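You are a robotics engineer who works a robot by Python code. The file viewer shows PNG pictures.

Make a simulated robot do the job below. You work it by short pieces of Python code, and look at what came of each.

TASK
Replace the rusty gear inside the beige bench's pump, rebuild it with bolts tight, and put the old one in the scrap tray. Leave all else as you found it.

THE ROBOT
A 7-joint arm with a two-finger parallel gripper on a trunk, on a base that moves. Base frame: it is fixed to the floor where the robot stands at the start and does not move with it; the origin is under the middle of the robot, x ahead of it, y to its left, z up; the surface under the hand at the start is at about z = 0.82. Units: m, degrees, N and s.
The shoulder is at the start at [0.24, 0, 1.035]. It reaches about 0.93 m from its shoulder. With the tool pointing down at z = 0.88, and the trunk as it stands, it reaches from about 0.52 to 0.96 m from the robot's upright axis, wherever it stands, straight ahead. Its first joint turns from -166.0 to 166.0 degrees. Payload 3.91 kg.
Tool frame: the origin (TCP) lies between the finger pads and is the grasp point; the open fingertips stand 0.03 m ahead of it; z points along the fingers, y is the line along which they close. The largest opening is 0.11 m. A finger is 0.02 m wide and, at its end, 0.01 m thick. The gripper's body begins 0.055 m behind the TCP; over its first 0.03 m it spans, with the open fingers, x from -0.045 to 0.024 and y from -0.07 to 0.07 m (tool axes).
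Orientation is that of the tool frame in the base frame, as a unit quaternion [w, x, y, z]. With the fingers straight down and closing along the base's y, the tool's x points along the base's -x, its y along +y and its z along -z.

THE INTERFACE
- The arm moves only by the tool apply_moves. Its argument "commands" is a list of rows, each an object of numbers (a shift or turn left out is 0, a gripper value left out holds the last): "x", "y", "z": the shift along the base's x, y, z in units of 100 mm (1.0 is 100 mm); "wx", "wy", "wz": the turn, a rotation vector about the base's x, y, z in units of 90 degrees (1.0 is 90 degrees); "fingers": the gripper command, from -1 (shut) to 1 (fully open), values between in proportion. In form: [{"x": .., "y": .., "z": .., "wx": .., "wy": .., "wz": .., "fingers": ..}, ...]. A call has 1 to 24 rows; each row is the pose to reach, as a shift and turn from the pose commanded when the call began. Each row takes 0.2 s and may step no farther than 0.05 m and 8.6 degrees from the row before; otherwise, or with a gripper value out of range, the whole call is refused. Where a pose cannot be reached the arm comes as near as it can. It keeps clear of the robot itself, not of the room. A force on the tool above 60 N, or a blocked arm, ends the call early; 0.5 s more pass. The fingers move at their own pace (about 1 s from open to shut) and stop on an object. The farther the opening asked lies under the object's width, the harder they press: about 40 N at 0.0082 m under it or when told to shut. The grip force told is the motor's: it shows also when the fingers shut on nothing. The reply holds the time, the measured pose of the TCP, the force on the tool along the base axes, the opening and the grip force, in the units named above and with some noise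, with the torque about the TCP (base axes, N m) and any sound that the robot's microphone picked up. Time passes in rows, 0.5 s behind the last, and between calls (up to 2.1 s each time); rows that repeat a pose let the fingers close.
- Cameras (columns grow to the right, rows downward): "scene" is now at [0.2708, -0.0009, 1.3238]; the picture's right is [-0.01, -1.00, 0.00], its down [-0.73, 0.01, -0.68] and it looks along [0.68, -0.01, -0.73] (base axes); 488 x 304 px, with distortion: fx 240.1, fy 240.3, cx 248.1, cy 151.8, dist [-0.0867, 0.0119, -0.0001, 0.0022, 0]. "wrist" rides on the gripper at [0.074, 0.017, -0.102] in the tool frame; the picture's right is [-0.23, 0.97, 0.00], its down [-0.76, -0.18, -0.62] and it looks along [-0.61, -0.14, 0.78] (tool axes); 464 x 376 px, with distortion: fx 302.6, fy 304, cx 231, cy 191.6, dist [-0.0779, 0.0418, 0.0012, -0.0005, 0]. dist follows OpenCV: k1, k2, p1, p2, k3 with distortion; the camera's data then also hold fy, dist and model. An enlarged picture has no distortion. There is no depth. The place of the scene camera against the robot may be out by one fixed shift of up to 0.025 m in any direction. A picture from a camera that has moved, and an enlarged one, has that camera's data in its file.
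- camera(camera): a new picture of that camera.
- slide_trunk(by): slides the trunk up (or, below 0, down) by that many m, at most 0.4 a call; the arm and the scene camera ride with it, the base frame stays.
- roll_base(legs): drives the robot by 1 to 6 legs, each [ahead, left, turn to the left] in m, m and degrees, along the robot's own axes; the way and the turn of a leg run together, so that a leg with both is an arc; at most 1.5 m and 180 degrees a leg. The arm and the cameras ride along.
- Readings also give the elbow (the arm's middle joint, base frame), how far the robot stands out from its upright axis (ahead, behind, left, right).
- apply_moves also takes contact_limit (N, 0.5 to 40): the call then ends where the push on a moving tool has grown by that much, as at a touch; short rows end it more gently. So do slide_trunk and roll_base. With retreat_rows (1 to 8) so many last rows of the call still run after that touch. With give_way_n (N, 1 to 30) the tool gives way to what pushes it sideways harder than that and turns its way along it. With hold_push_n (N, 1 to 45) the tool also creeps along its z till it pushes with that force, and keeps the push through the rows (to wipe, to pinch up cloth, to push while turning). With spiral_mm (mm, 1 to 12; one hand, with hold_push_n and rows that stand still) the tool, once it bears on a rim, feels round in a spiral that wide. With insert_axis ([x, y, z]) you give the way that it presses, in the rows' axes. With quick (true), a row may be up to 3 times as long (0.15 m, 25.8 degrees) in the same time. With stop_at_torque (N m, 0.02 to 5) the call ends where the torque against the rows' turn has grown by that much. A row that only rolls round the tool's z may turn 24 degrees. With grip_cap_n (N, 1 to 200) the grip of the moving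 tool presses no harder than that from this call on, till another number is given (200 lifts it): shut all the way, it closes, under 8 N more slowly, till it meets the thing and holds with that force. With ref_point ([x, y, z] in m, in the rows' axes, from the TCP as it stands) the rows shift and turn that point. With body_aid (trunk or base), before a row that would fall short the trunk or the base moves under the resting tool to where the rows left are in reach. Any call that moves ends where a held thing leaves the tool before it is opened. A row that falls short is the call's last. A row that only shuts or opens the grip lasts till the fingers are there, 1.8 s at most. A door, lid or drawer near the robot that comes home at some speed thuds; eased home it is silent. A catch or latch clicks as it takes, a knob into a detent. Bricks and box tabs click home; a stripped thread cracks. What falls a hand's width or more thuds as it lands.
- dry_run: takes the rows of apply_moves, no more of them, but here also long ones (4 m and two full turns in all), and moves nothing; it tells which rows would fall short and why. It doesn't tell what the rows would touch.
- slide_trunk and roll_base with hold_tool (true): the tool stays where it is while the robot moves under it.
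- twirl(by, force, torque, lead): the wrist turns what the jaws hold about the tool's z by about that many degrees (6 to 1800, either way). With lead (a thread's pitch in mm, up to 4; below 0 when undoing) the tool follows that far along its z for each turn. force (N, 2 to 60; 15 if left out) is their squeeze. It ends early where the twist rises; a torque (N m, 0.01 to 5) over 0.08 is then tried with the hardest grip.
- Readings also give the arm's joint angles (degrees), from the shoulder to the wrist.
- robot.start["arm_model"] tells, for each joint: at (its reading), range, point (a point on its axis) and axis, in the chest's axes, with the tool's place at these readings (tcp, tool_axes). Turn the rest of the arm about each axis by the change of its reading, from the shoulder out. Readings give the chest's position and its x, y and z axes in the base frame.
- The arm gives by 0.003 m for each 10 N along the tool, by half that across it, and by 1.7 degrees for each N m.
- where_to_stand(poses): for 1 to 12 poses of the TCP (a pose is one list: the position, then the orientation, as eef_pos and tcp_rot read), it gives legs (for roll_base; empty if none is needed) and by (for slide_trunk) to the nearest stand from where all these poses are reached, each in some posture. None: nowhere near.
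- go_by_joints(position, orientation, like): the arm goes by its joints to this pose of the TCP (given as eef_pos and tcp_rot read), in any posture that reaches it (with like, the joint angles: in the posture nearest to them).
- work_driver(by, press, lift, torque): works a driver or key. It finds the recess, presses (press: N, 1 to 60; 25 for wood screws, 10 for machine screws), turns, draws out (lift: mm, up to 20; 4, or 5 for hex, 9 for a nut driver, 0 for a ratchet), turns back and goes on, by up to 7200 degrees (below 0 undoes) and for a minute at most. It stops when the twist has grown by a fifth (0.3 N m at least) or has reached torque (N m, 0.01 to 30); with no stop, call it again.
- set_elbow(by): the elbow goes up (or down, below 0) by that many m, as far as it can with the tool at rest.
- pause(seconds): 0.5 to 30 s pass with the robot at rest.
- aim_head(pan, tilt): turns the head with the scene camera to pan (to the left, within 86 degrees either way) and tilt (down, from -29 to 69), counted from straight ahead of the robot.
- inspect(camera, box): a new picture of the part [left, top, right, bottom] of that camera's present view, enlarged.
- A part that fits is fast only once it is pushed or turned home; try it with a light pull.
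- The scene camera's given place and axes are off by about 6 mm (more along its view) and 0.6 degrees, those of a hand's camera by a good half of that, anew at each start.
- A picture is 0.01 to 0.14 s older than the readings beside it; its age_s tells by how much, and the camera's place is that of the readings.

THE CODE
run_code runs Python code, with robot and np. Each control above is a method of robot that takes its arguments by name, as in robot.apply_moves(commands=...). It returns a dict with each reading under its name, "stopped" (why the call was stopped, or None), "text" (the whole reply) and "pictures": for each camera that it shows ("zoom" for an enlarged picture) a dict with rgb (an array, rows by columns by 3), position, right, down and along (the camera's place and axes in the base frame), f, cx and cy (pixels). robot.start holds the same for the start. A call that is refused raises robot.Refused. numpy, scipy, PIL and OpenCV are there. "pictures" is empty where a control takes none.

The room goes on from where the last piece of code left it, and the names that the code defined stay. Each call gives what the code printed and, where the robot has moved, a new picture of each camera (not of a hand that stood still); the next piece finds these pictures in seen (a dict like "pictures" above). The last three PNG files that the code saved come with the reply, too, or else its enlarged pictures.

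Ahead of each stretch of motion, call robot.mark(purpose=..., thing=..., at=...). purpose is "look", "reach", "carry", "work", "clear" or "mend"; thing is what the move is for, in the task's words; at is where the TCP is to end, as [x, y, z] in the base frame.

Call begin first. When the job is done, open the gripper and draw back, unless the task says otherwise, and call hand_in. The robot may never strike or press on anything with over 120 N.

Request:
begin()

```text
The code runs in /workdir/runs/start0.
clock: 0.0
eef_pos: [0.5517, 0.0684, 1.132]
tcp_rot: [0.0, 0.0, 1.0, 0.001]
force: [0.6, 0.1, -0.6]
ft_torque: [0.0, -0.02, -0.04]
finger_gap: 0.1099
finger_force: 0.1
joint angles: [52.1, 109.7, -50.4, 116.4, -51.9, 112.8, -100.5]
elbow: [0.4642, -0.2446, 1.1779]
trunk travel left (down, up): [-0.55, 0.132]
robot x, y, heading: [0.0003, -0.0013, 0.0]
stands out: [0.596, 0.34, 0.34, 0.34]
chest position: [0.1395, 0.0011, 1.0351]
chest axes: [[1.0, 0.0, 0.0], [0.0, 1.0, 0.0], [0.0, 0.0, 1.0]]
head pan, tilt: [-0.5, 46.9]
at 0 s; pictures: scene, wrist
```

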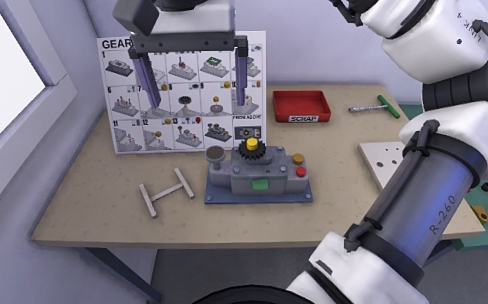

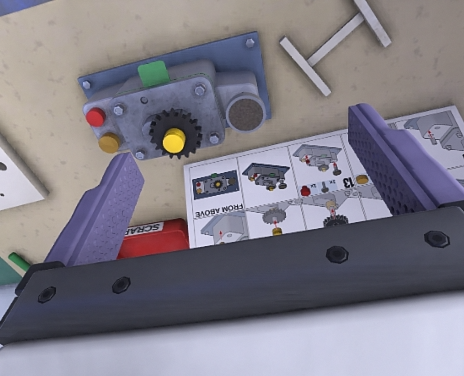

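```python
import cv2, json
from PIL import Image
print(robot.start.keys())
print(robot.start["arm_model"])
print(robot.start["text"])
def save(p,name):
    Image.fromarray(np.asarray(p['rgb']).astype(np.uint8)).save(name)
r=robot.inspect(camera="scene",box=[90,25,275,160]); z=r['pictures']['zoom']; print(z['rgb'].shape, {k:v for k,v in z.items() if k!='rgb'}); save(z,'a.png')
r=robot.inspect(camera="scene",box=[195,125,325,215]); save(r['pictures']['zoom'],'b.png')
r=robot.inspect(camera="wrist",box=[70,20,280,180]); save(r['pictures']['zoom'],'c.png')
```

```text
dict_keys(['stopped', 'text', 'clock', 'eef_pos', 'tcp_rot', 'force', 'ft_torque', 'finger_gap', 'finger_force', 'joint angles', 'elbow', 'trunk travel left (down, up)', 'robot x, y, heading', 'stands out', 'chest position', 'chest axes', 'head pan, tilt', 'pictures', 'arm_model'])
{'at': [52.05, 109.68, -50.38, 116.43, -51.91, 112.8, -100.47], 'range': [[-164.0, 164.0], [-66.0, 124.0], [-147.0, 147.0], [2.0, 147.0], [-164.0, 164.0], [-115.0, 115.0], [-172.0, 172.0]], 'point': [[0.1, 0.0, 0.1], [0.1, 0.0, 0.0], [0.1625, -0.0802, 0.0364], [0.3252, -0.2446, 0.1424], [0.3703, -0.1536, 0.2072], [0.4114, 0.0683, 0.3021], [0.4114, 0.0683, 0.2321]], 'axis': [[0.0, 0.0, -1.0], [-0.7886, -0.6149, 0.0], [0.579, -0.7425, 0.3368], [-0.6624, -0.1875, 0.7253], [0.168, 0.9064, 0.3877], [-0.9832, 0.1823, -0.0002], [0.0003, 0.0001, -1.0]], 'slides': [False, False, False, False, False, False, False], 'tcp': [0.4115, 0.0683, 0.0971], 'tool_axes': [[-1.0, 0.0005, -0.0003], [0.0005, 1.0, 0.0001], [0.0003, 0.0001, -1.0]]}
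clock: 0.0
eef_pos: [0.5517, 0.0684, 1.132]
tcp_rot: [0.0, 0.0, 1.0, 0.001]
force: [0.6, 0.1, -0.6]
ft_torque: [0.0, -0.02, -0.04]
finger_gap: 0.1099
finger_force: 0.1
joint angles: [52.1, 109.7, -50.4, 116.4, -51.9, 112.8, -100.5]
elbow: [0.4642, -0.2446, 1.1779]
trunk travel left (down, up): [-0.55, 0.132]
robot x, y, heading: [0.0003, -0.0013, 0.0]
stands out: [0.596, 0.34, 0.34, 0.34]
chest position: [0.1395, 0.0011, 1.0351]
chest axes: [[1.0, 0.0, 0.0], [0.0, 1.0, 0.0], [0.0, 0.0, 1.0]]
head pan, tilt: [-0.5, 46.9]
(308, 488, 3) {'position': array([ 2.7080e-01, -9.0000e-04,  1.3238e+00]), 'right': array([-0.0087, -1.    ,  0.    ]), 'down': array([-0.7302,  0.0064, -0.6832]), 'along': array([ 0.6831, -0.006 , -0.7303]), 'f': 513.0, 'cx': 396.0, 'cy': 289.8, 'age_s': 0.099}
at 0 s; pictures: a.png, b.png, c.png
```

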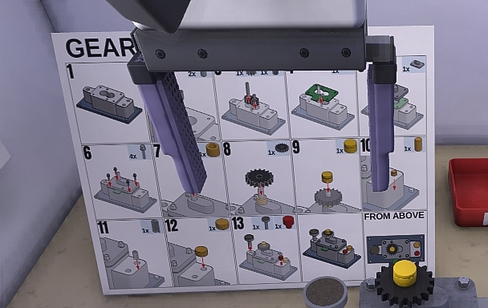

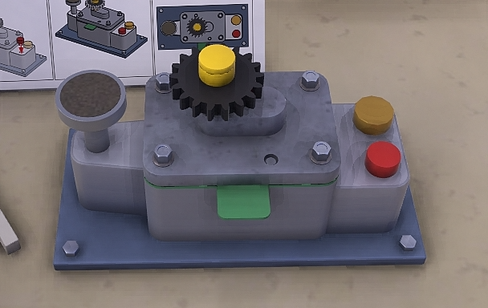

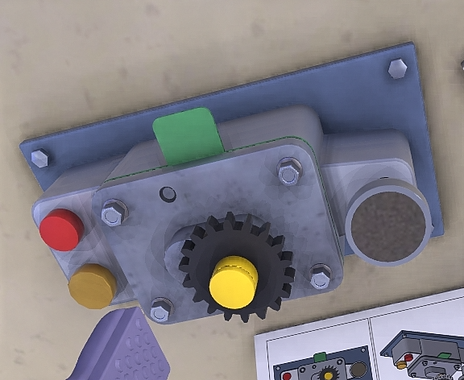

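```python
def zoom(cam,box,name=None):
    r=robot.inspect(camera=cam,box=box); z=r['pictures']['zoom']
    if name: save(z,name)
    return z
def mosaic(cam,boxes,name,cols=2,scale=1.5):
    ims=[np.asarray(zoom(cam,b)['rgb']).astype(np.uint8) for b in boxes]
    ims=[cv2.resize(i,None,fx=scale,fy=scale,interpolation=cv2.INTER_CUBIC) for i in ims]
    h=max(i.shape[0] for i in ims); w=max(i.shape[1] for i in ims)
    rows=(len(ims)+cols-1)//cols
    M=np.zeros((rows*h,cols*w,3),np.uint8)
    for k,i in enumerate(ims):
        M[(k//cols)*h:(k//cols)*h+i.shape[0],(k%cols)*w:(k%cols)*w+i.shape[1]]=i
    Image.fromarray(M).save(name)
mosaic("scene",[[95,42,185,98],[180,42,270,98],[98,80,188,136],[180,80,270,136],[105,108,195,164],[180,108,270,164]],'a.png')
mosaic("scene",[[265,80,345,130],[335,80,415,130],[345,130,425,190],[125,160,215,220],[430,170,488,260],[380,80,488,160]],'b.png')
mosaic("wrist",[[180,140,290,250],[280,130,390,240],[370,90,464,190],[0,130,110,290]],'c.png')
```

```text
at 0 s; pictures: a.png, b.png, c.png
```

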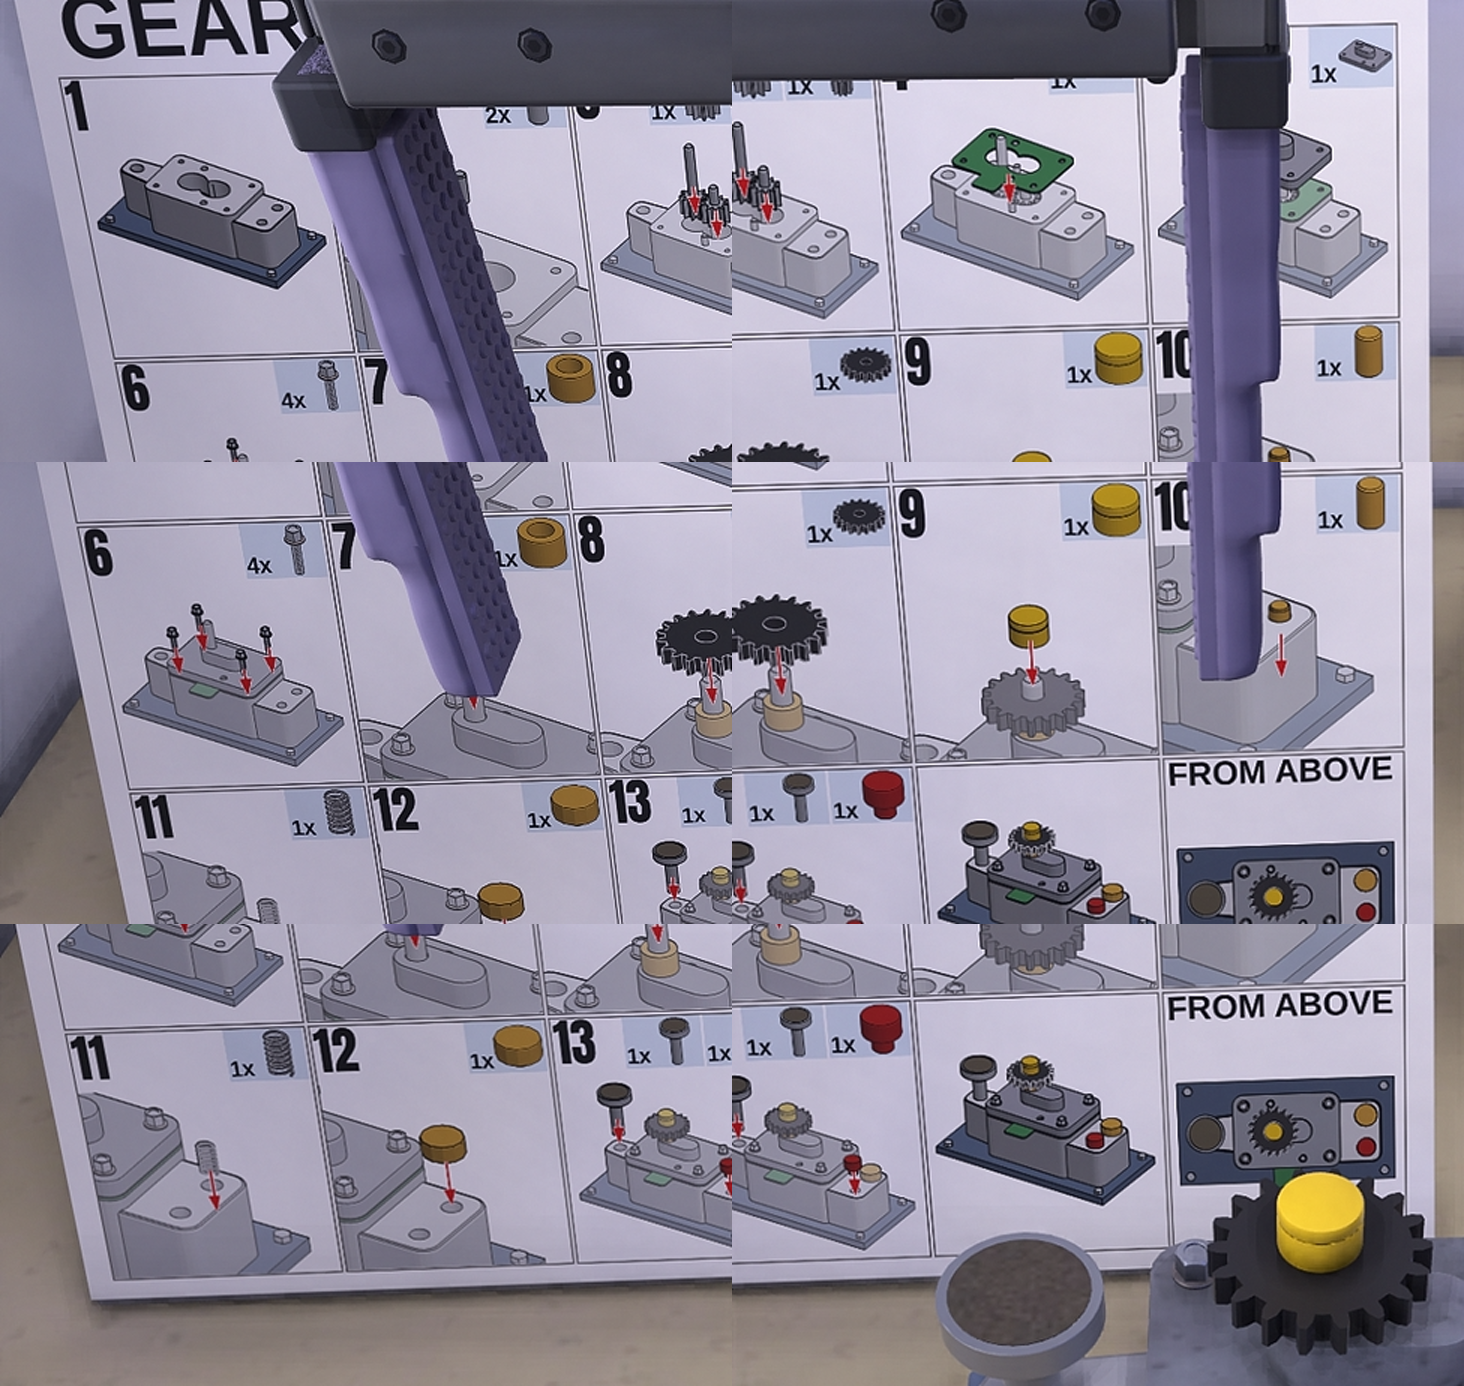

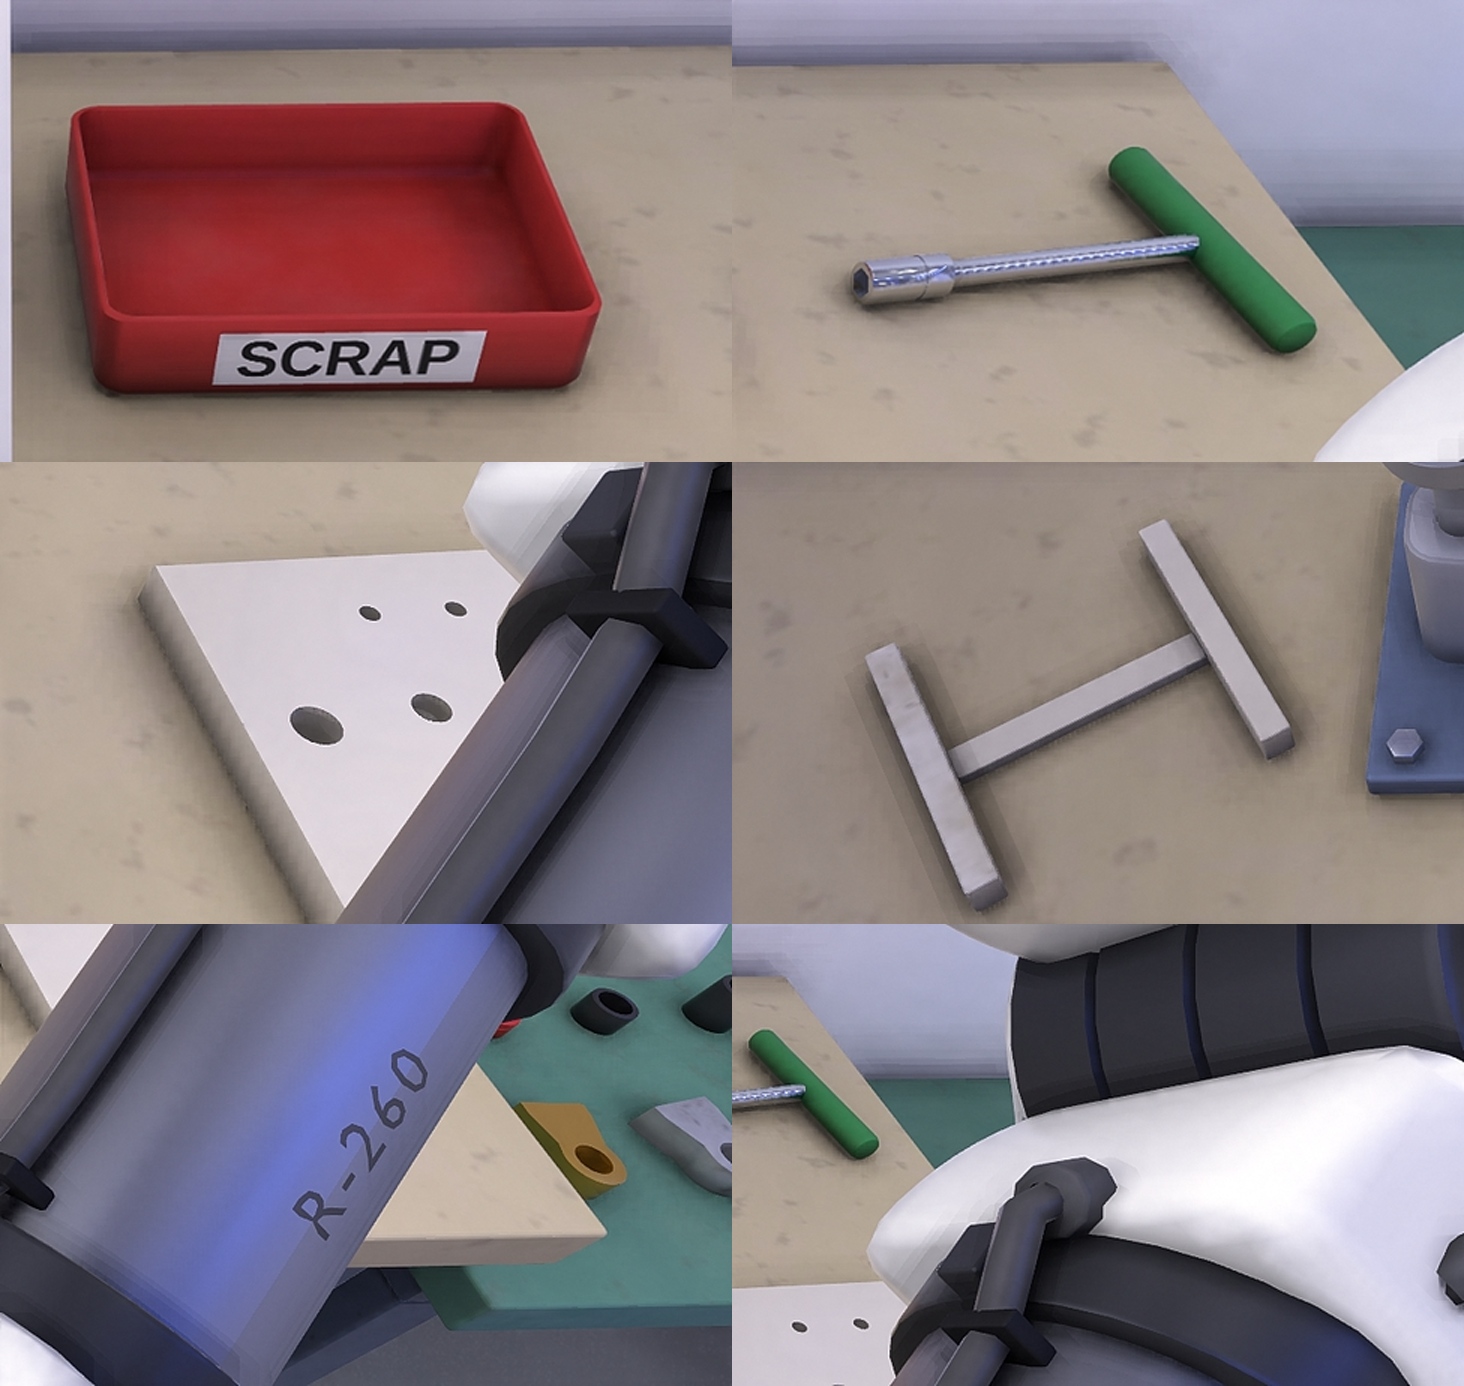

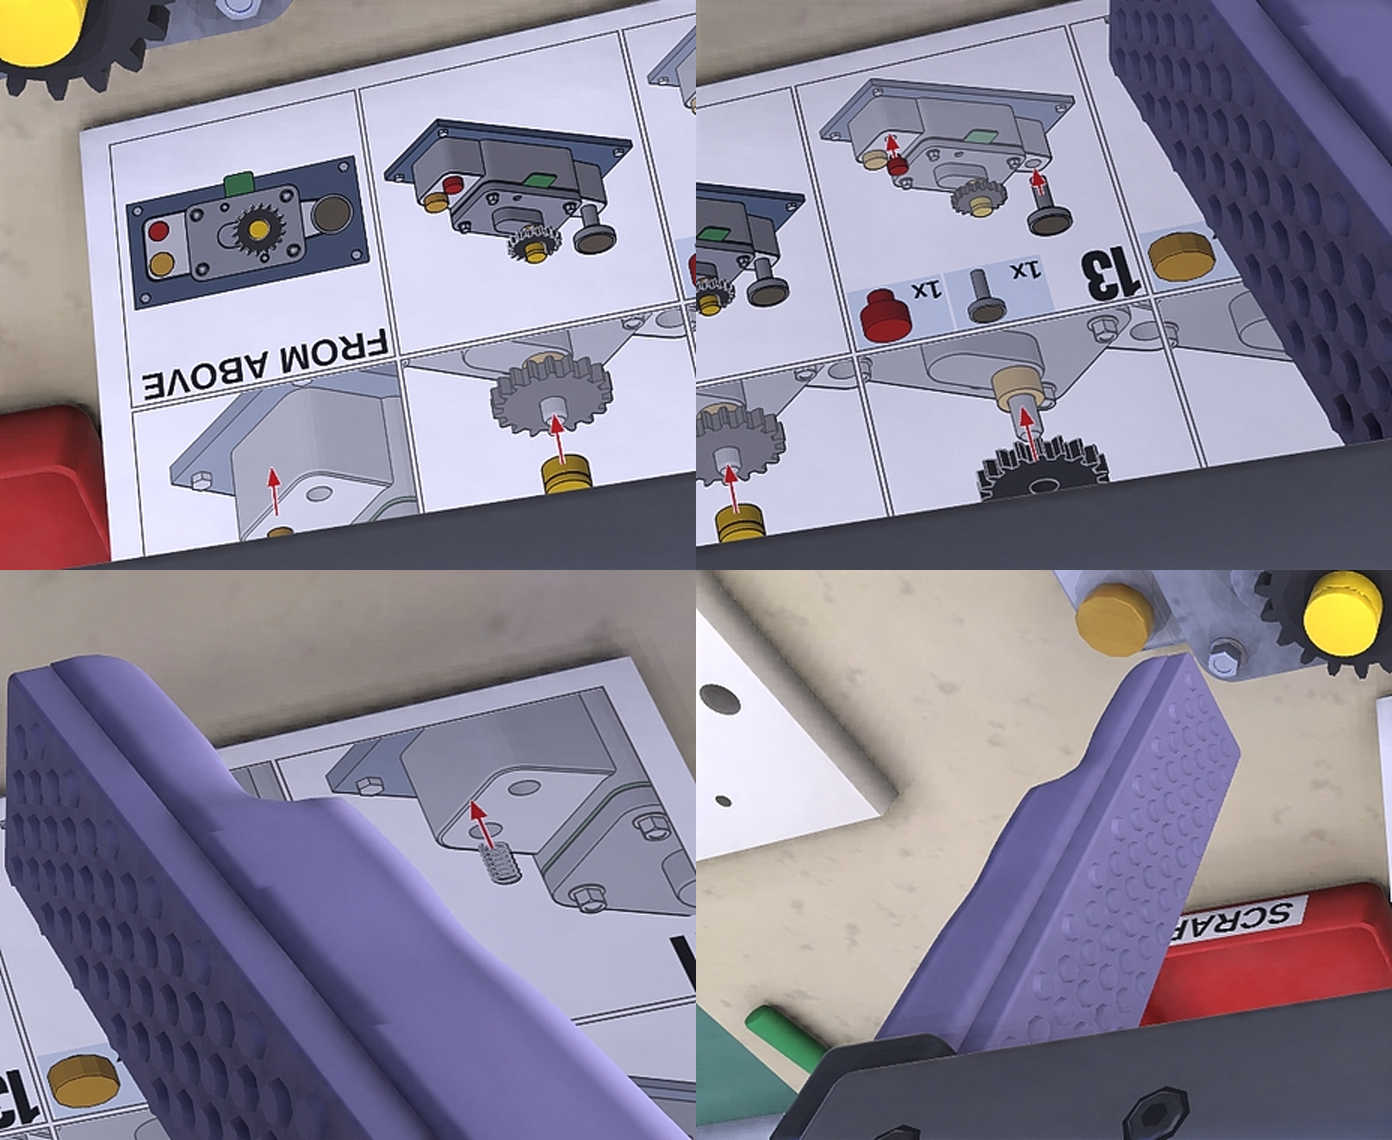

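```python
from scipy.spatial.transform import Rotation as Rot
np.set_printoptions(precision=4,suppress=True,linewidth=160)
print({k:v for k,v in robot.start['pictures']['wrist'].items() if k!='rgb'})
print({k:v for k,v in robot.start['pictures']['scene'].items() if k!='rgb'})
def ray(p,u,v):
    fy=p.get('fy',p['f'])
    if p.get('dist') is not None:
        K=np.array([[p['f'],0,p['cx']],[0,fy,p['cy']],[0,0,1.]])
        x,y=cv2.undistortPoints(np.array([[[u,v]]],float),K,np.array(p['dist'],float))[0,0]
    else:
        x,y=(u-p['cx'])/p['f'],(v-p['cy'])/fy
    d=np.array(p['along'])+x*np.array(p['right'])+y*np.array(p['down'])
    return np.array(p['position'],float),d/np.linalg.norm(d)
def onz(p,u,v,z):
    o,d=ray(p,u,v); return o+d*(z-o[2])/d[2]
def proj(p,X):
    X=np.asarray(X,float); q=X-np.array(p['position'])
    x=q@np.array(p['right']); y=q@np.array(p['down']); z=q@np.array(p['along'])
    x=x/z; y=y/z
    if p.get('dist') is not None:
        k1,k2,p1,p2,k3=p['dist']; r2=x*x+y*y; s=1+k1*r2+k2*r2*r2+k3*r2**3
        x,y=x*s+2*p1*x*y+p2*(r2+2*x*x), y*s+p1*(r2+2*y*y)+2*p2*x*y
    return np.stack([p['f']*x+p['cx'],p.get('fy',p['f'])*y+p['cy']],-1)
def tri(obs):
    A=np.zeros((3,3));b=np.zeros(3);rs=[ray(*o) for o in obs]
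    for o,d in rs:
        P=np.eye(3)-np.outer(d,d);A+=P;b+=P@o
    X=np.linalg.solve(A,b)
    return X,[round(float(np.linalg.norm(np.cross(X-o,d))*1000),2) for o,d in rs]
def grid(p,name,scale=2,step=20):
    im=cv2.resize(np.asarray(p['rgb']).astype(np.uint8),None,fx=scale,fy=scale,interpolation=cv2.INTER_CUBIC).copy()
    H,W=p['rgb'].shape[:2]
    for u in range(0,W,step):
        x=int((u+.5)*scale); cv2.line(im,(x,0),(x,6),(255,255,0),1)
        if u%(2*step)==0: cv2.putText(im,str(u),(x-8,18),0,0.4,(255,255,0),1)
    for v in range(0,H,step):
        y=int((v+.5)*scale); cv2.line(im,(0,y),(6,y),(255,255,0),1)
        if v%(2*step)==0: cv2.putText(im,str(v),(8,y+4),0,0.4,(255,255,0),1)
    Image.fromarray(im).save(name)
s0=zoom("scene",[200,130,320,210]); w0=zoom("wrist",[75,25,275,175])
grid(s0,'a.png',3); grid(w0,'b.png',3)
print(s0['rgb'].shape,w0['rgb'].shape)
```

```text
{'position': array([0.4772, 0.0846, 1.2331]), 'right': array([ 0.2275,  0.9737, -0.0002]), 'down': array([ 0.7615, -0.1778,  0.6233]), 'along': array([ 0.6069, -0.1419, -0.782 ]), 'f': 302.6, 'cx': 231.0, 'cy': 191.6, 'fy': 304.0, 'dist': array([-0.0779,  0.0418,  0.0012, -0.0005,  0.    ]), 'model': 'radial', 'age_s': 0.09}
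{'position': array([ 0.2708, -0.0009,  1.3238]), 'right': array([-0.0087, -1.    ,  0.    ]), 'down': array([-0.7302,  0.0064, -0.6832]), 'along': array([ 0.6831, -0.006 , -0.7303]), 'f': 240.1, 'cx': 248.1, 'cy': 151.8, 'fy': 240.3, 'dist': array([-0.0867,  0.0119, -0.0001,  0.0022,  0.    ]), 'model': 'radial', 'age_s': 0.099}
(308, 488, 3) (380, 464, 3)
at 0 s; pictures: a.png, b.png
```

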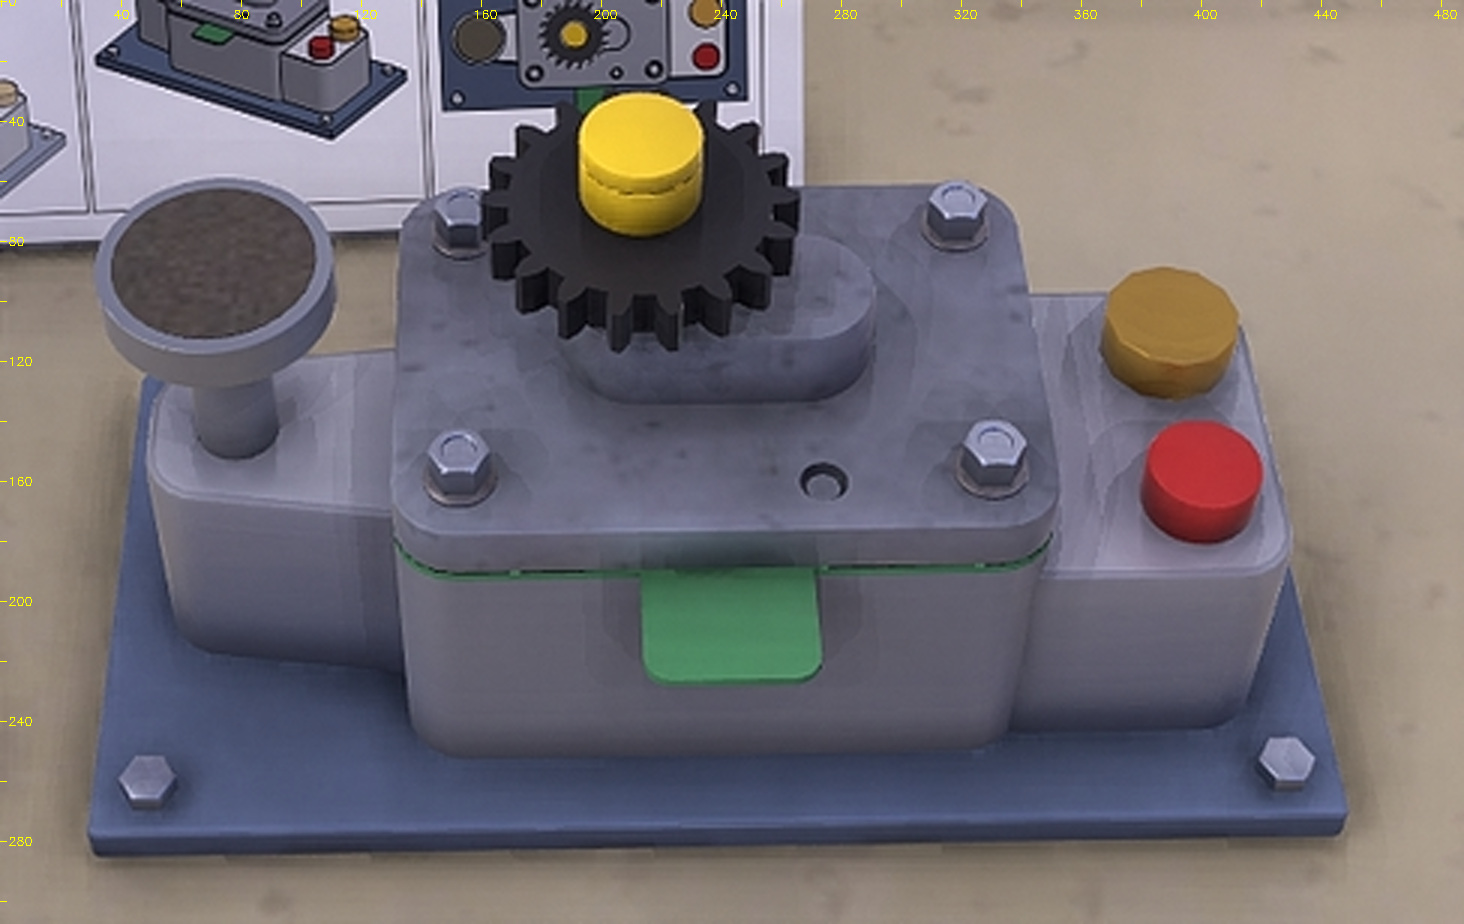

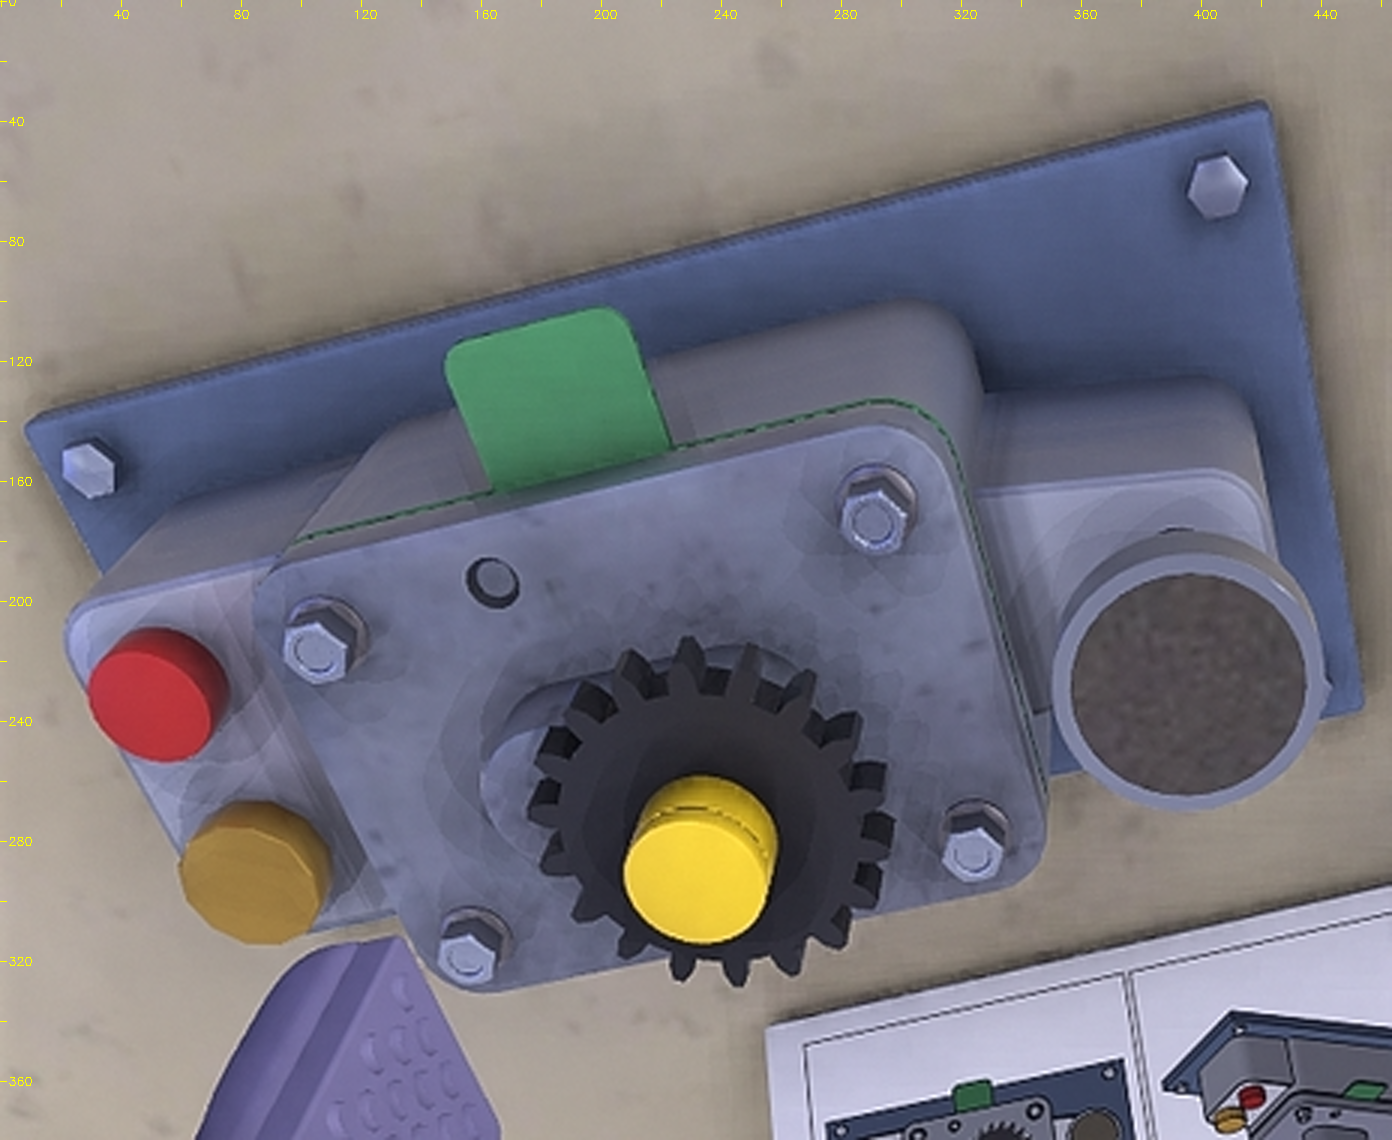

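```python
def U(p,X,Y,s=3): return (p,(X+.5)/s-.5,(Y+.5)/s-.5)
pts={'boltFL':((459,452),(873,522)),'boltFR':((995,442),(316,652)),'boltBR':((957,198),(466,957)),'boltBL':((460,204),(972,854)),
'cap':((641,136),(697,877)),'red':((1203,463),(151,702)),'brass':((1171,316),(250,880)),'strainer':((214,264),(1188,684)),
'baseFL':((148,776),(1217,188)),'baseFR':((1287,757),(88,470)),'dowelhole':((824,482),(493,583)),'tabL':((655,674),(617,314)),'tabR':((812,672),(452,351))}
P0={}
for k,(a,b) in pts.items():
    X,e=tri([U(s0,*a),U(w0,*b)]);P0[k]=X;print(k,X,e)
S=robot.start['pictures']['scene']
for n,uv in {'corner FL':(33,238),'corner FR':(483,232),'wrench tip':(350,110),'handle a':(379,97),'handle b':(398,117),'tray FL':(274,122),'tray FR':(331,121),'block BL':(359,143),'H1':(141,185),'H2':(153,216),'H3':(177,169),'H4':(192,196),'sheet L':(116,154),'sheet R':(266,150)}.items(): print(n,onz(S,*uv,0.82))
```

```text
boltFL [0.5767 0.0252 0.9408] [5.33, 5.33]
boltFR [ 0.5819 -0.07    0.9319] [8.4, 8.4]
boltBR [ 0.6372 -0.0679  0.9373] [9.05, 9.05]
boltBL [0.6283 0.0262 0.9499] [5.97, 5.97]
cap [ 0.6048 -0.0058  0.9884] [7.86, 7.86]
red [ 0.5909 -0.1119  0.9125] [9.45, 9.45]
brass [ 0.6257 -0.1108  0.9146] [9.73, 9.73]
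strainer [0.5987 0.0671 0.9679] [4.22, 4.22]
baseFL [0.559  0.0851 0.8672] [2.4, 2.4]
baseFR [ 0.5658 -0.1347  0.8515] [8.76, 8.76]
dowelhole [ 0.5788 -0.0396  0.9261] [7.29, 7.29]
tabL [ 0.5475 -0.0088  0.913 ] [6.11, 6.11]
tabR [ 0.5477 -0.0363  0.9118] [7.0, 7.0]
corner FL [0.475  0.4935 0.82  ]
corner FR [ 0.48   -0.5518  0.82  ]
wrench tip [ 0.9391 -0.363   0.82  ]
handle a [ 1.0215 -0.5024  0.82  ]
handle b [ 0.902  -0.5235  0.82  ]
tray FL [ 0.8741 -0.0905  0.82  ]
tray FR [ 0.8788 -0.2798  0.82  ]
block BL [ 0.7755 -0.3407  0.82  ]
H1 [0.6267 0.274  0.82  ]
H2 [0.5385 0.2196 0.82  ]
H3 [0.6798 0.1888 0.82  ]
H4 [0.5939 0.1349 0.82  ]
sheet L [0.7366 0.3831 0.82  ]
sheet R [ 0.7487 -0.0569  0.82  ]
at 0 s; pictures: none, as the robot has not moved
```

```python
for i in range(5):
    r=robot.camera(camera="wrist"); p=r['pictures']['wrist']; print(p['position'],p['along'],p['right'])
print(r.keys()); print(r['text'])
r=robot.inspect(camera="wrist",box=[100,100,180,180]); print(r.keys(), r['text']); print(repr(r['pictures']['zoom']['position'][0]))
print(robot.dry_run(commands=[{"x":0.4,"y":-0.7,"z":-1.5,"wz":-0.4}])['text'])
def q2R(q): return Rot.from_quat([q[1],q[2],q[3],q[0]])
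def R2q(R):
    x,y,z,w=R.as_quat(); return [float(w),float(x),float(y),float(z)]
RD=Rot.from_quat([0,1,0,0])
def down(yaw): return Rot.from_euler('z',yaw,degrees=True)*RD
for nm,ps in {'tray':[[0.92,-0.19,0.90]],'wrench':[[0.95,-0.45,0.85]],'holder':[[0.65,-0.45,0.87]],'H':[[0.61,0.2,0.87]]}.items():
    print(nm, robot.where_to_stand(poses=[p+R2q(down(0)) for p in ps]))
```

```text
[0.4772 0.0846 1.2331] [ 0.6069 -0.1419 -0.782 ] [ 0.2275  0.9737 -0.0002]
[0.4772 0.0846 1.2331] [ 0.6069 -0.1419 -0.782 ] [ 0.2275  0.9737 -0.0002]
[0.4772 0.0846 1.2331] [ 0.6069 -0.1419 -0.782 ] [ 0.2275  0.9737 -0.0002]
[0.4772 0.0846 1.2331] [ 0.6069 -0.1419 -0.782 ] [ 0.2275  0.9737 -0.0002]
[0.4772 0.0846 1.2331] [ 0.6069 -0.1419 -0.782 ] [ 0.2275  0.9737 -0.0002]
dict_keys(['stopped', 'text', 'taken', 'pictures'])
taken
dict_keys(['stopped', 'text', '4.67 times; it has an f, cx and cy of its own', 'pictures']) 4.67 times; it has an f, cx and cy of its own
np.float64(0.4772)
every row is in reach
tray {'stopped': None, 'text': 'legs: [[0.15, 0.0, 0.0]]\nby: 0.0', 'legs': [[0.15, 0.0, 0.0]], 'by': 0.0, 'pictures': {}}
wrench {'stopped': None, 'text': 'legs: [[0.225, -0.15, 0.0]]\nby: 0.0', 'legs': [[0.225, -0.15, 0.0]], 'by': 0.0, 'pictures': {}}
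holder {'stopped': None, 'text': 'legs: [[0.075, 0.0, 0.0]]\nby: 0.0', 'legs': [[0.075, 0.0, 0.0]], 'by': 0.0, 'pictures': {}}
H {'stopped': None, 'text': 'legs: []\nby: 0.0', 'legs': [], 'by': 0.0, 'pictures': {}}
at 0 s; pictures: scene, wrist, 028_zoom.png
```

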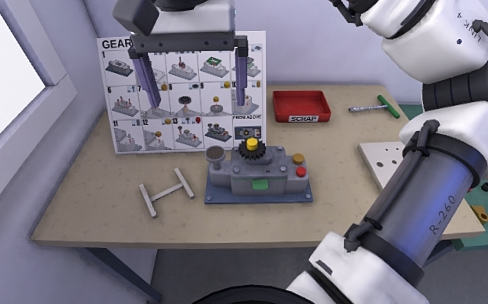

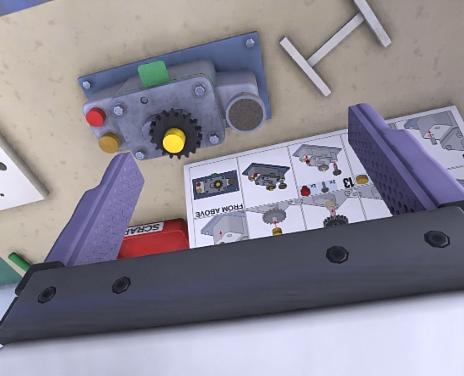

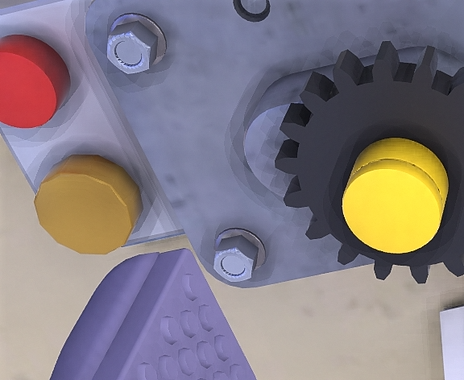

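```python
from scipy.spatial.transform import Slerp
ST={'r':robot.start,'fing':1.0}
LOG=[]
def camR(p): 
    M=np.stack([p['right'],p['down'],p['along']],1); return Rot.from_matrix(M)
def note(r):
    ST['r']=r
    pw=r.get('pictures',{}).get('wrist')
    if pw is not None and 'eef_pos' in r:
        LOG.append((np.array(r['eef_pos']),q2R(r['tcp_rot']),np.array(pw['position']),camR(pw)))
    return r
note(robot.start)
def TC():
    t=np.mean([R.inv().apply(c-p) for p,R,c,Rc in LOG],0)
    Rm=Rot.concatenate([R.inv()*Rc for p,R,c,Rc in LOG]).mean()
    return t,Rm
def pose():
    r=ST['r']; return np.array(r['eef_pos'],float),q2R(r['tcp_rot'])
def gap2f(g): return float(np.clip(g/0.11*2-1,-1,1))
def show(r):
    p,R=np.array(r['eef_pos']),q2R(r['tcp_rot'])
    e=(R*RD.inv()).as_euler('zyx',degrees=True)
    print('t',r['clock'],'p',p,'ypr',e.round(2),'F',r['force'],'T',r['ft_torque'],'gap',r['finger_gap'],r['finger_force'],'stop:',r['stopped'])
    extra=[l for l in r['text'].split('\n') if not l.startswith(('clock','eef_pos','tcp_rot','force:','ft_torque','finger_','joint angles','elbow','trunk travel','robot x','stands out','chest','head pan'))]
    if extra: print('   |',' | '.join(extra))
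def build(wps,step=0.04,astep=8.0,blend=0.03,ease=True,start=None):
    # wps: list of (pos, Rot or None, gap or None)
    p0,R0=start if start else pose()
    Ps=[p0];Rs=[R0];Fs=[ST['fing']]
    for w in wps:
        Ps.append(np.array(w[0],float)); Rs.append(w[1] if len(w)>1 and w[1] is not None else Rs[-1])
        Fs.append(gap2f(w[2]) if len(w)>2 and w[2] is not None else Fs[-1])
    # dense polyline in (pos, rotvec, finger) with cost = rows
    D=[]
    for i in range(len(Ps)-1):
        dR=(Rs[i+1]*Rs[i].inv()).as_rotvec()
        c=max(np.linalg.norm(Ps[i+1]-Ps[i])/step,np.degrees(np.linalg.norm(dR))/astep,1e-3)
        n=max(2,int(c*40))
        for s in np.arange(1 if i else 0,n+1)/n:
            R=Rot.from_rotvec(dR*s)*Rs[i]
            D.append(np.r_[Ps[i]+(Ps[i+1]-Ps[i])*s,(R*R0.inv()).as_rotvec(),Fs[i]+(Fs[i+1]-Fs[i])*s])
    D=np.array(D)
    k=int(blend/step*40)
    if k>1 and len(Ps)>2:
        k=min(k,len(D)-1)
        E=np.vstack([2*D[0]-D[k:0:-1],D,2*D[-1]-D[-2:-k-2:-1]])
        ker=np.hanning(2*k+1);ker/=ker.sum()
        D=np.stack([np.convolve(E[:,j],ker,'valid') for j in range(7)],1)
    RR=Rot.from_rotvec(D[:,3:6])
    dc=np.maximum(np.linalg.norm(np.diff(D[:,:3],axis=0),axis=1)/step,np.degrees((RR[1:]*RR[:-1].inv()).magnitude())/astep)+1e-9
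    C=np.r_[0,np.cumsum(dc)]; tot=C[-1]
    if ease and tot>1.5:
        n=int(np.ceil(tot+1)); w=np.ones(n); w[0]=0.55; w[-1]=0.45
    else:
        n=max(1,int(np.ceil(tot-1e-3))); w=np.ones(n)
    s=np.cumsum(w)/w.sum()*tot
    out=np.stack([np.interp(s,C,D[:,j]) for j in range(7)],1)
    return [(o[:3],Rot.from_rotvec(o[3:6])*R0,float(np.clip(o[6],-1,1))) for o in out]
def rows_of(seq,p0,R0):
    rows=[]
    for p,R,f in seq:
        d=(p-p0)*10; w=np.degrees((R*R0.inv()).as_rotvec())/90
        rows.append(dict(x=float(d[0]),y=float(d[1]),z=float(d[2]),wx=float(w[0]),wy=float(w[1]),wz=float(w[2]),fingers=f))
    return rows
def go(wps,step=0.04,astep=8.0,blend=0.03,ease=True,hold=0,dry=False,quiet=False,**kw):
    p0,R0=pose()
    seq=build(wps,step,astep,blend,ease); seq+= [seq[-1]]*hold
    if dry:
        sub=seq if len(seq)<=24 else [seq[int(round(i))] for i in np.linspace(0,len(seq)-1,24)]
        print(len(seq),'rows:',robot.dry_run(commands=rows_of(sub,p0,R0))['text']); return
    while seq:
        part,seq=seq[:24],seq[24:]
        r=note(robot.apply_moves(commands=rows_of(part,p0,R0),**kw))
        ST['fing']=part[-1][2]
        if r['stopped']: break
        p0,R0=part[-1][0],part[-1][1]
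    if not quiet: show(r)
    return r
def grip(g,**kw):
    f=gap2f(g); r=note(robot.apply_moves(commands=[dict(fingers=f)],**kw)); ST['fing']=f; show(r); return r
robot.mark(purpose="reach",thing="yellow collar on the pump's shaft",at=[0.60,-0.005,1.06])
r=go([([0.60,-0.005,1.06],down(-40),0.05)])
print(r['joint angles'],r['elbow'])
```

```text
t 1.8 p [ 0.6003 -0.0045  1.0597] ypr [-40.13   0.32   0.12] F [-0.7, -0.2, 0.0] T [0.04, -0.02, 0.01] gap 0.05 0.0 stop: None
   | joints allow a turn about the tool's z of: [50.0, -100.0]
[65.6, 108.3, -62.6, 118.7, -59.8, 103.5, -78.6] [0.4087, -0.2943, 1.1629]
at 2 s; pictures: scene, wrist
```

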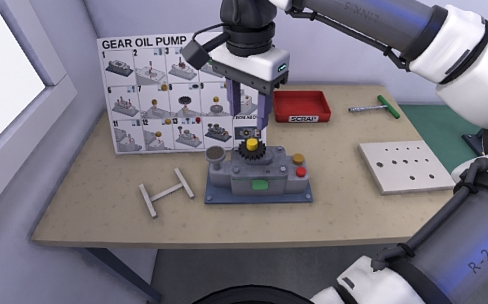

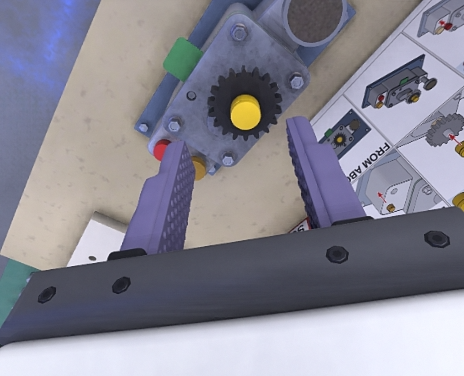

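```python
s1h=zoom("scene",[355,135,460,200]); grid(s1h,'a.png',3)
mosaic("scene",[[95,32,185,90],[150,32,240,90]],'b.png')
w1=zoom("wrist",[130,0,350,180]); grid(w1,'c.png',3)
```

```text
at 2 s; pictures: a.png, b.png, c.png
```

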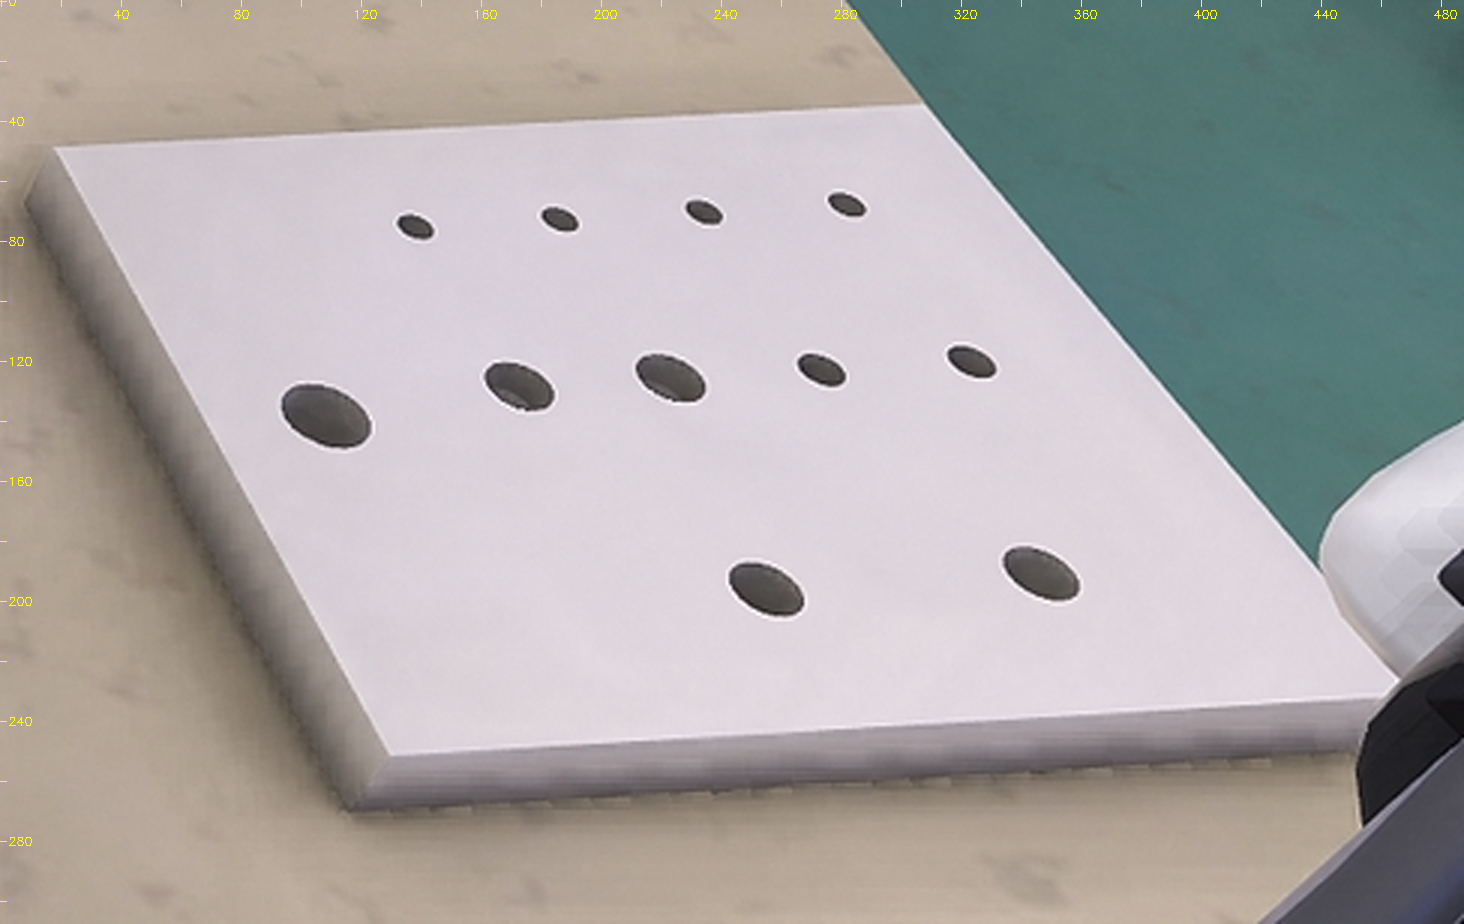

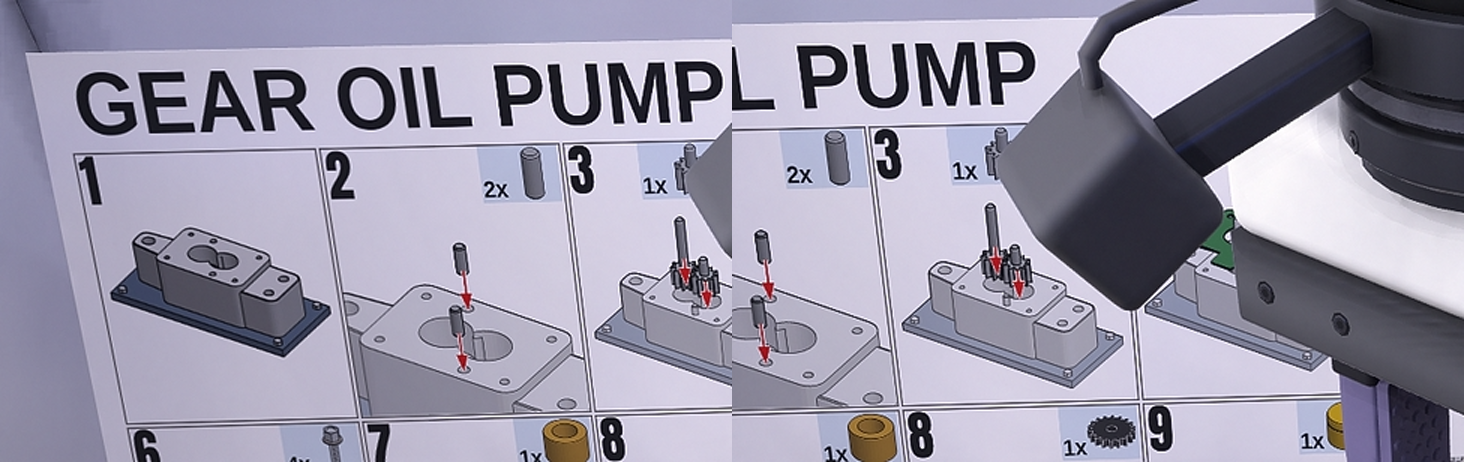

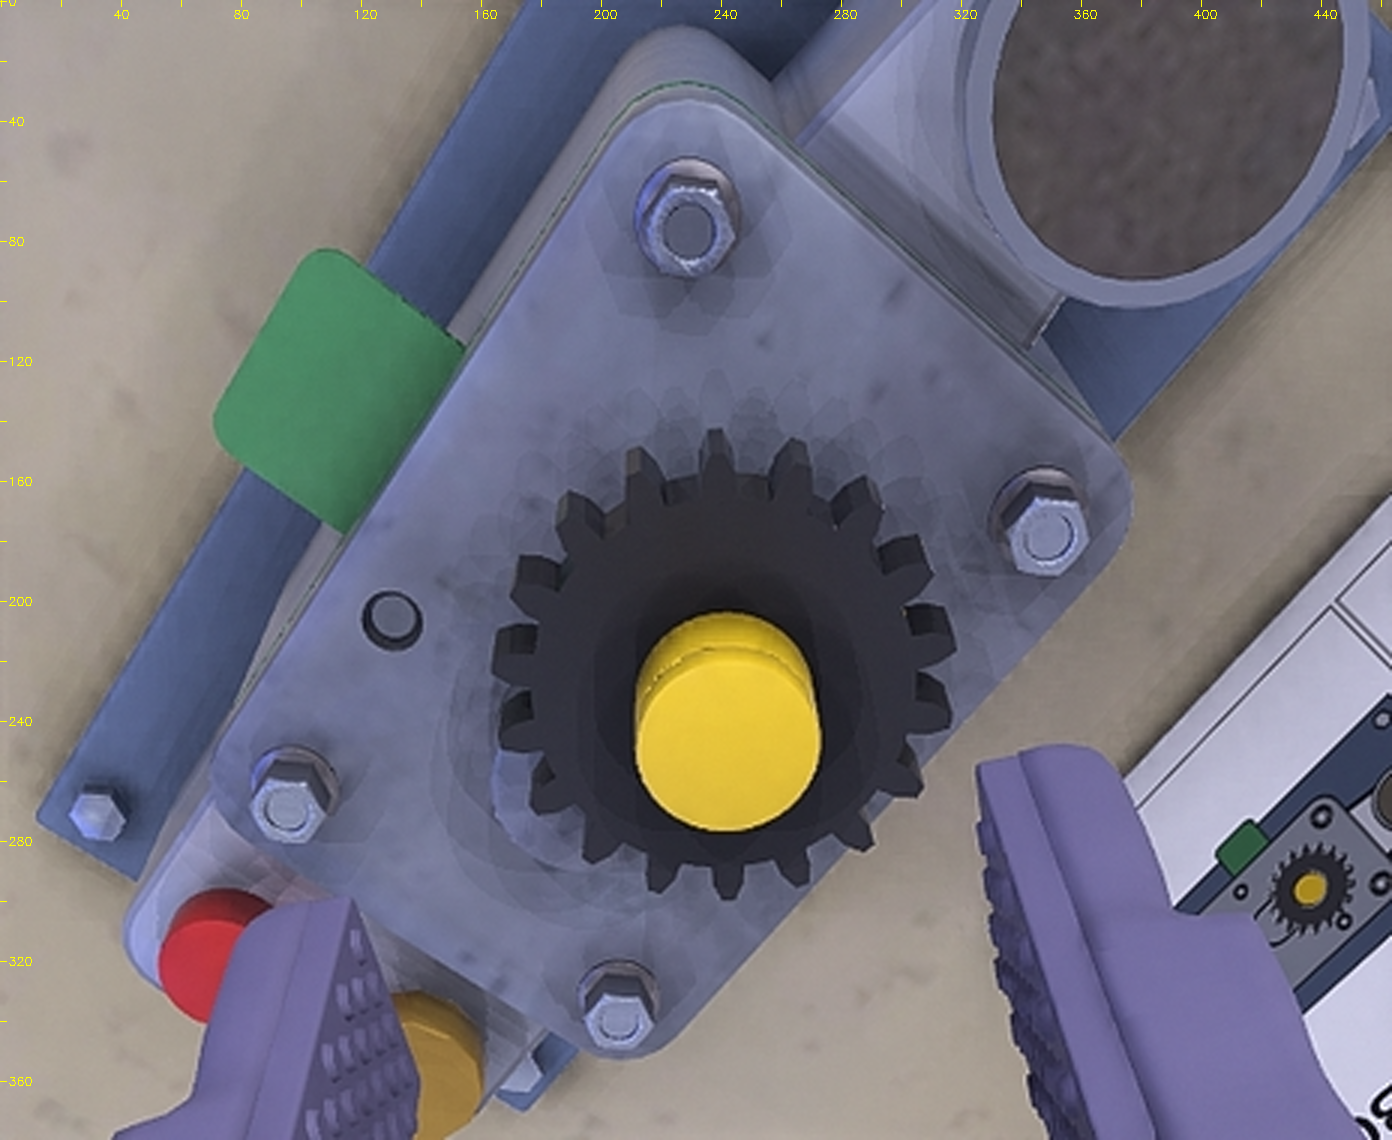

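```python
robot.mark(purpose="look",thing="new gear",at=list(pose()[0]))
r=note(robot.aim_head(pan=-62,tilt=38)); show(r)
grid(r['pictures']['scene'],'a.png',3)
```

```text
t 3.5 p [ 0.6003 -0.0045  1.0597] ypr [-39.99   0.18   0.19] F [-0.1, -0.2, 0.1] T [0.03, 0.0, -0.01] gap 0.05 0.1 stop: None
Traceback (most recent call last):
  File "code8", line 4, in <module>
    grid(r['pictures']['scene'],'a.png',3)
         ~~~~~~~~~~~~~^^^^^^^^^
KeyError: 'scene'
at 4 s; pictures: scene, wrist
```

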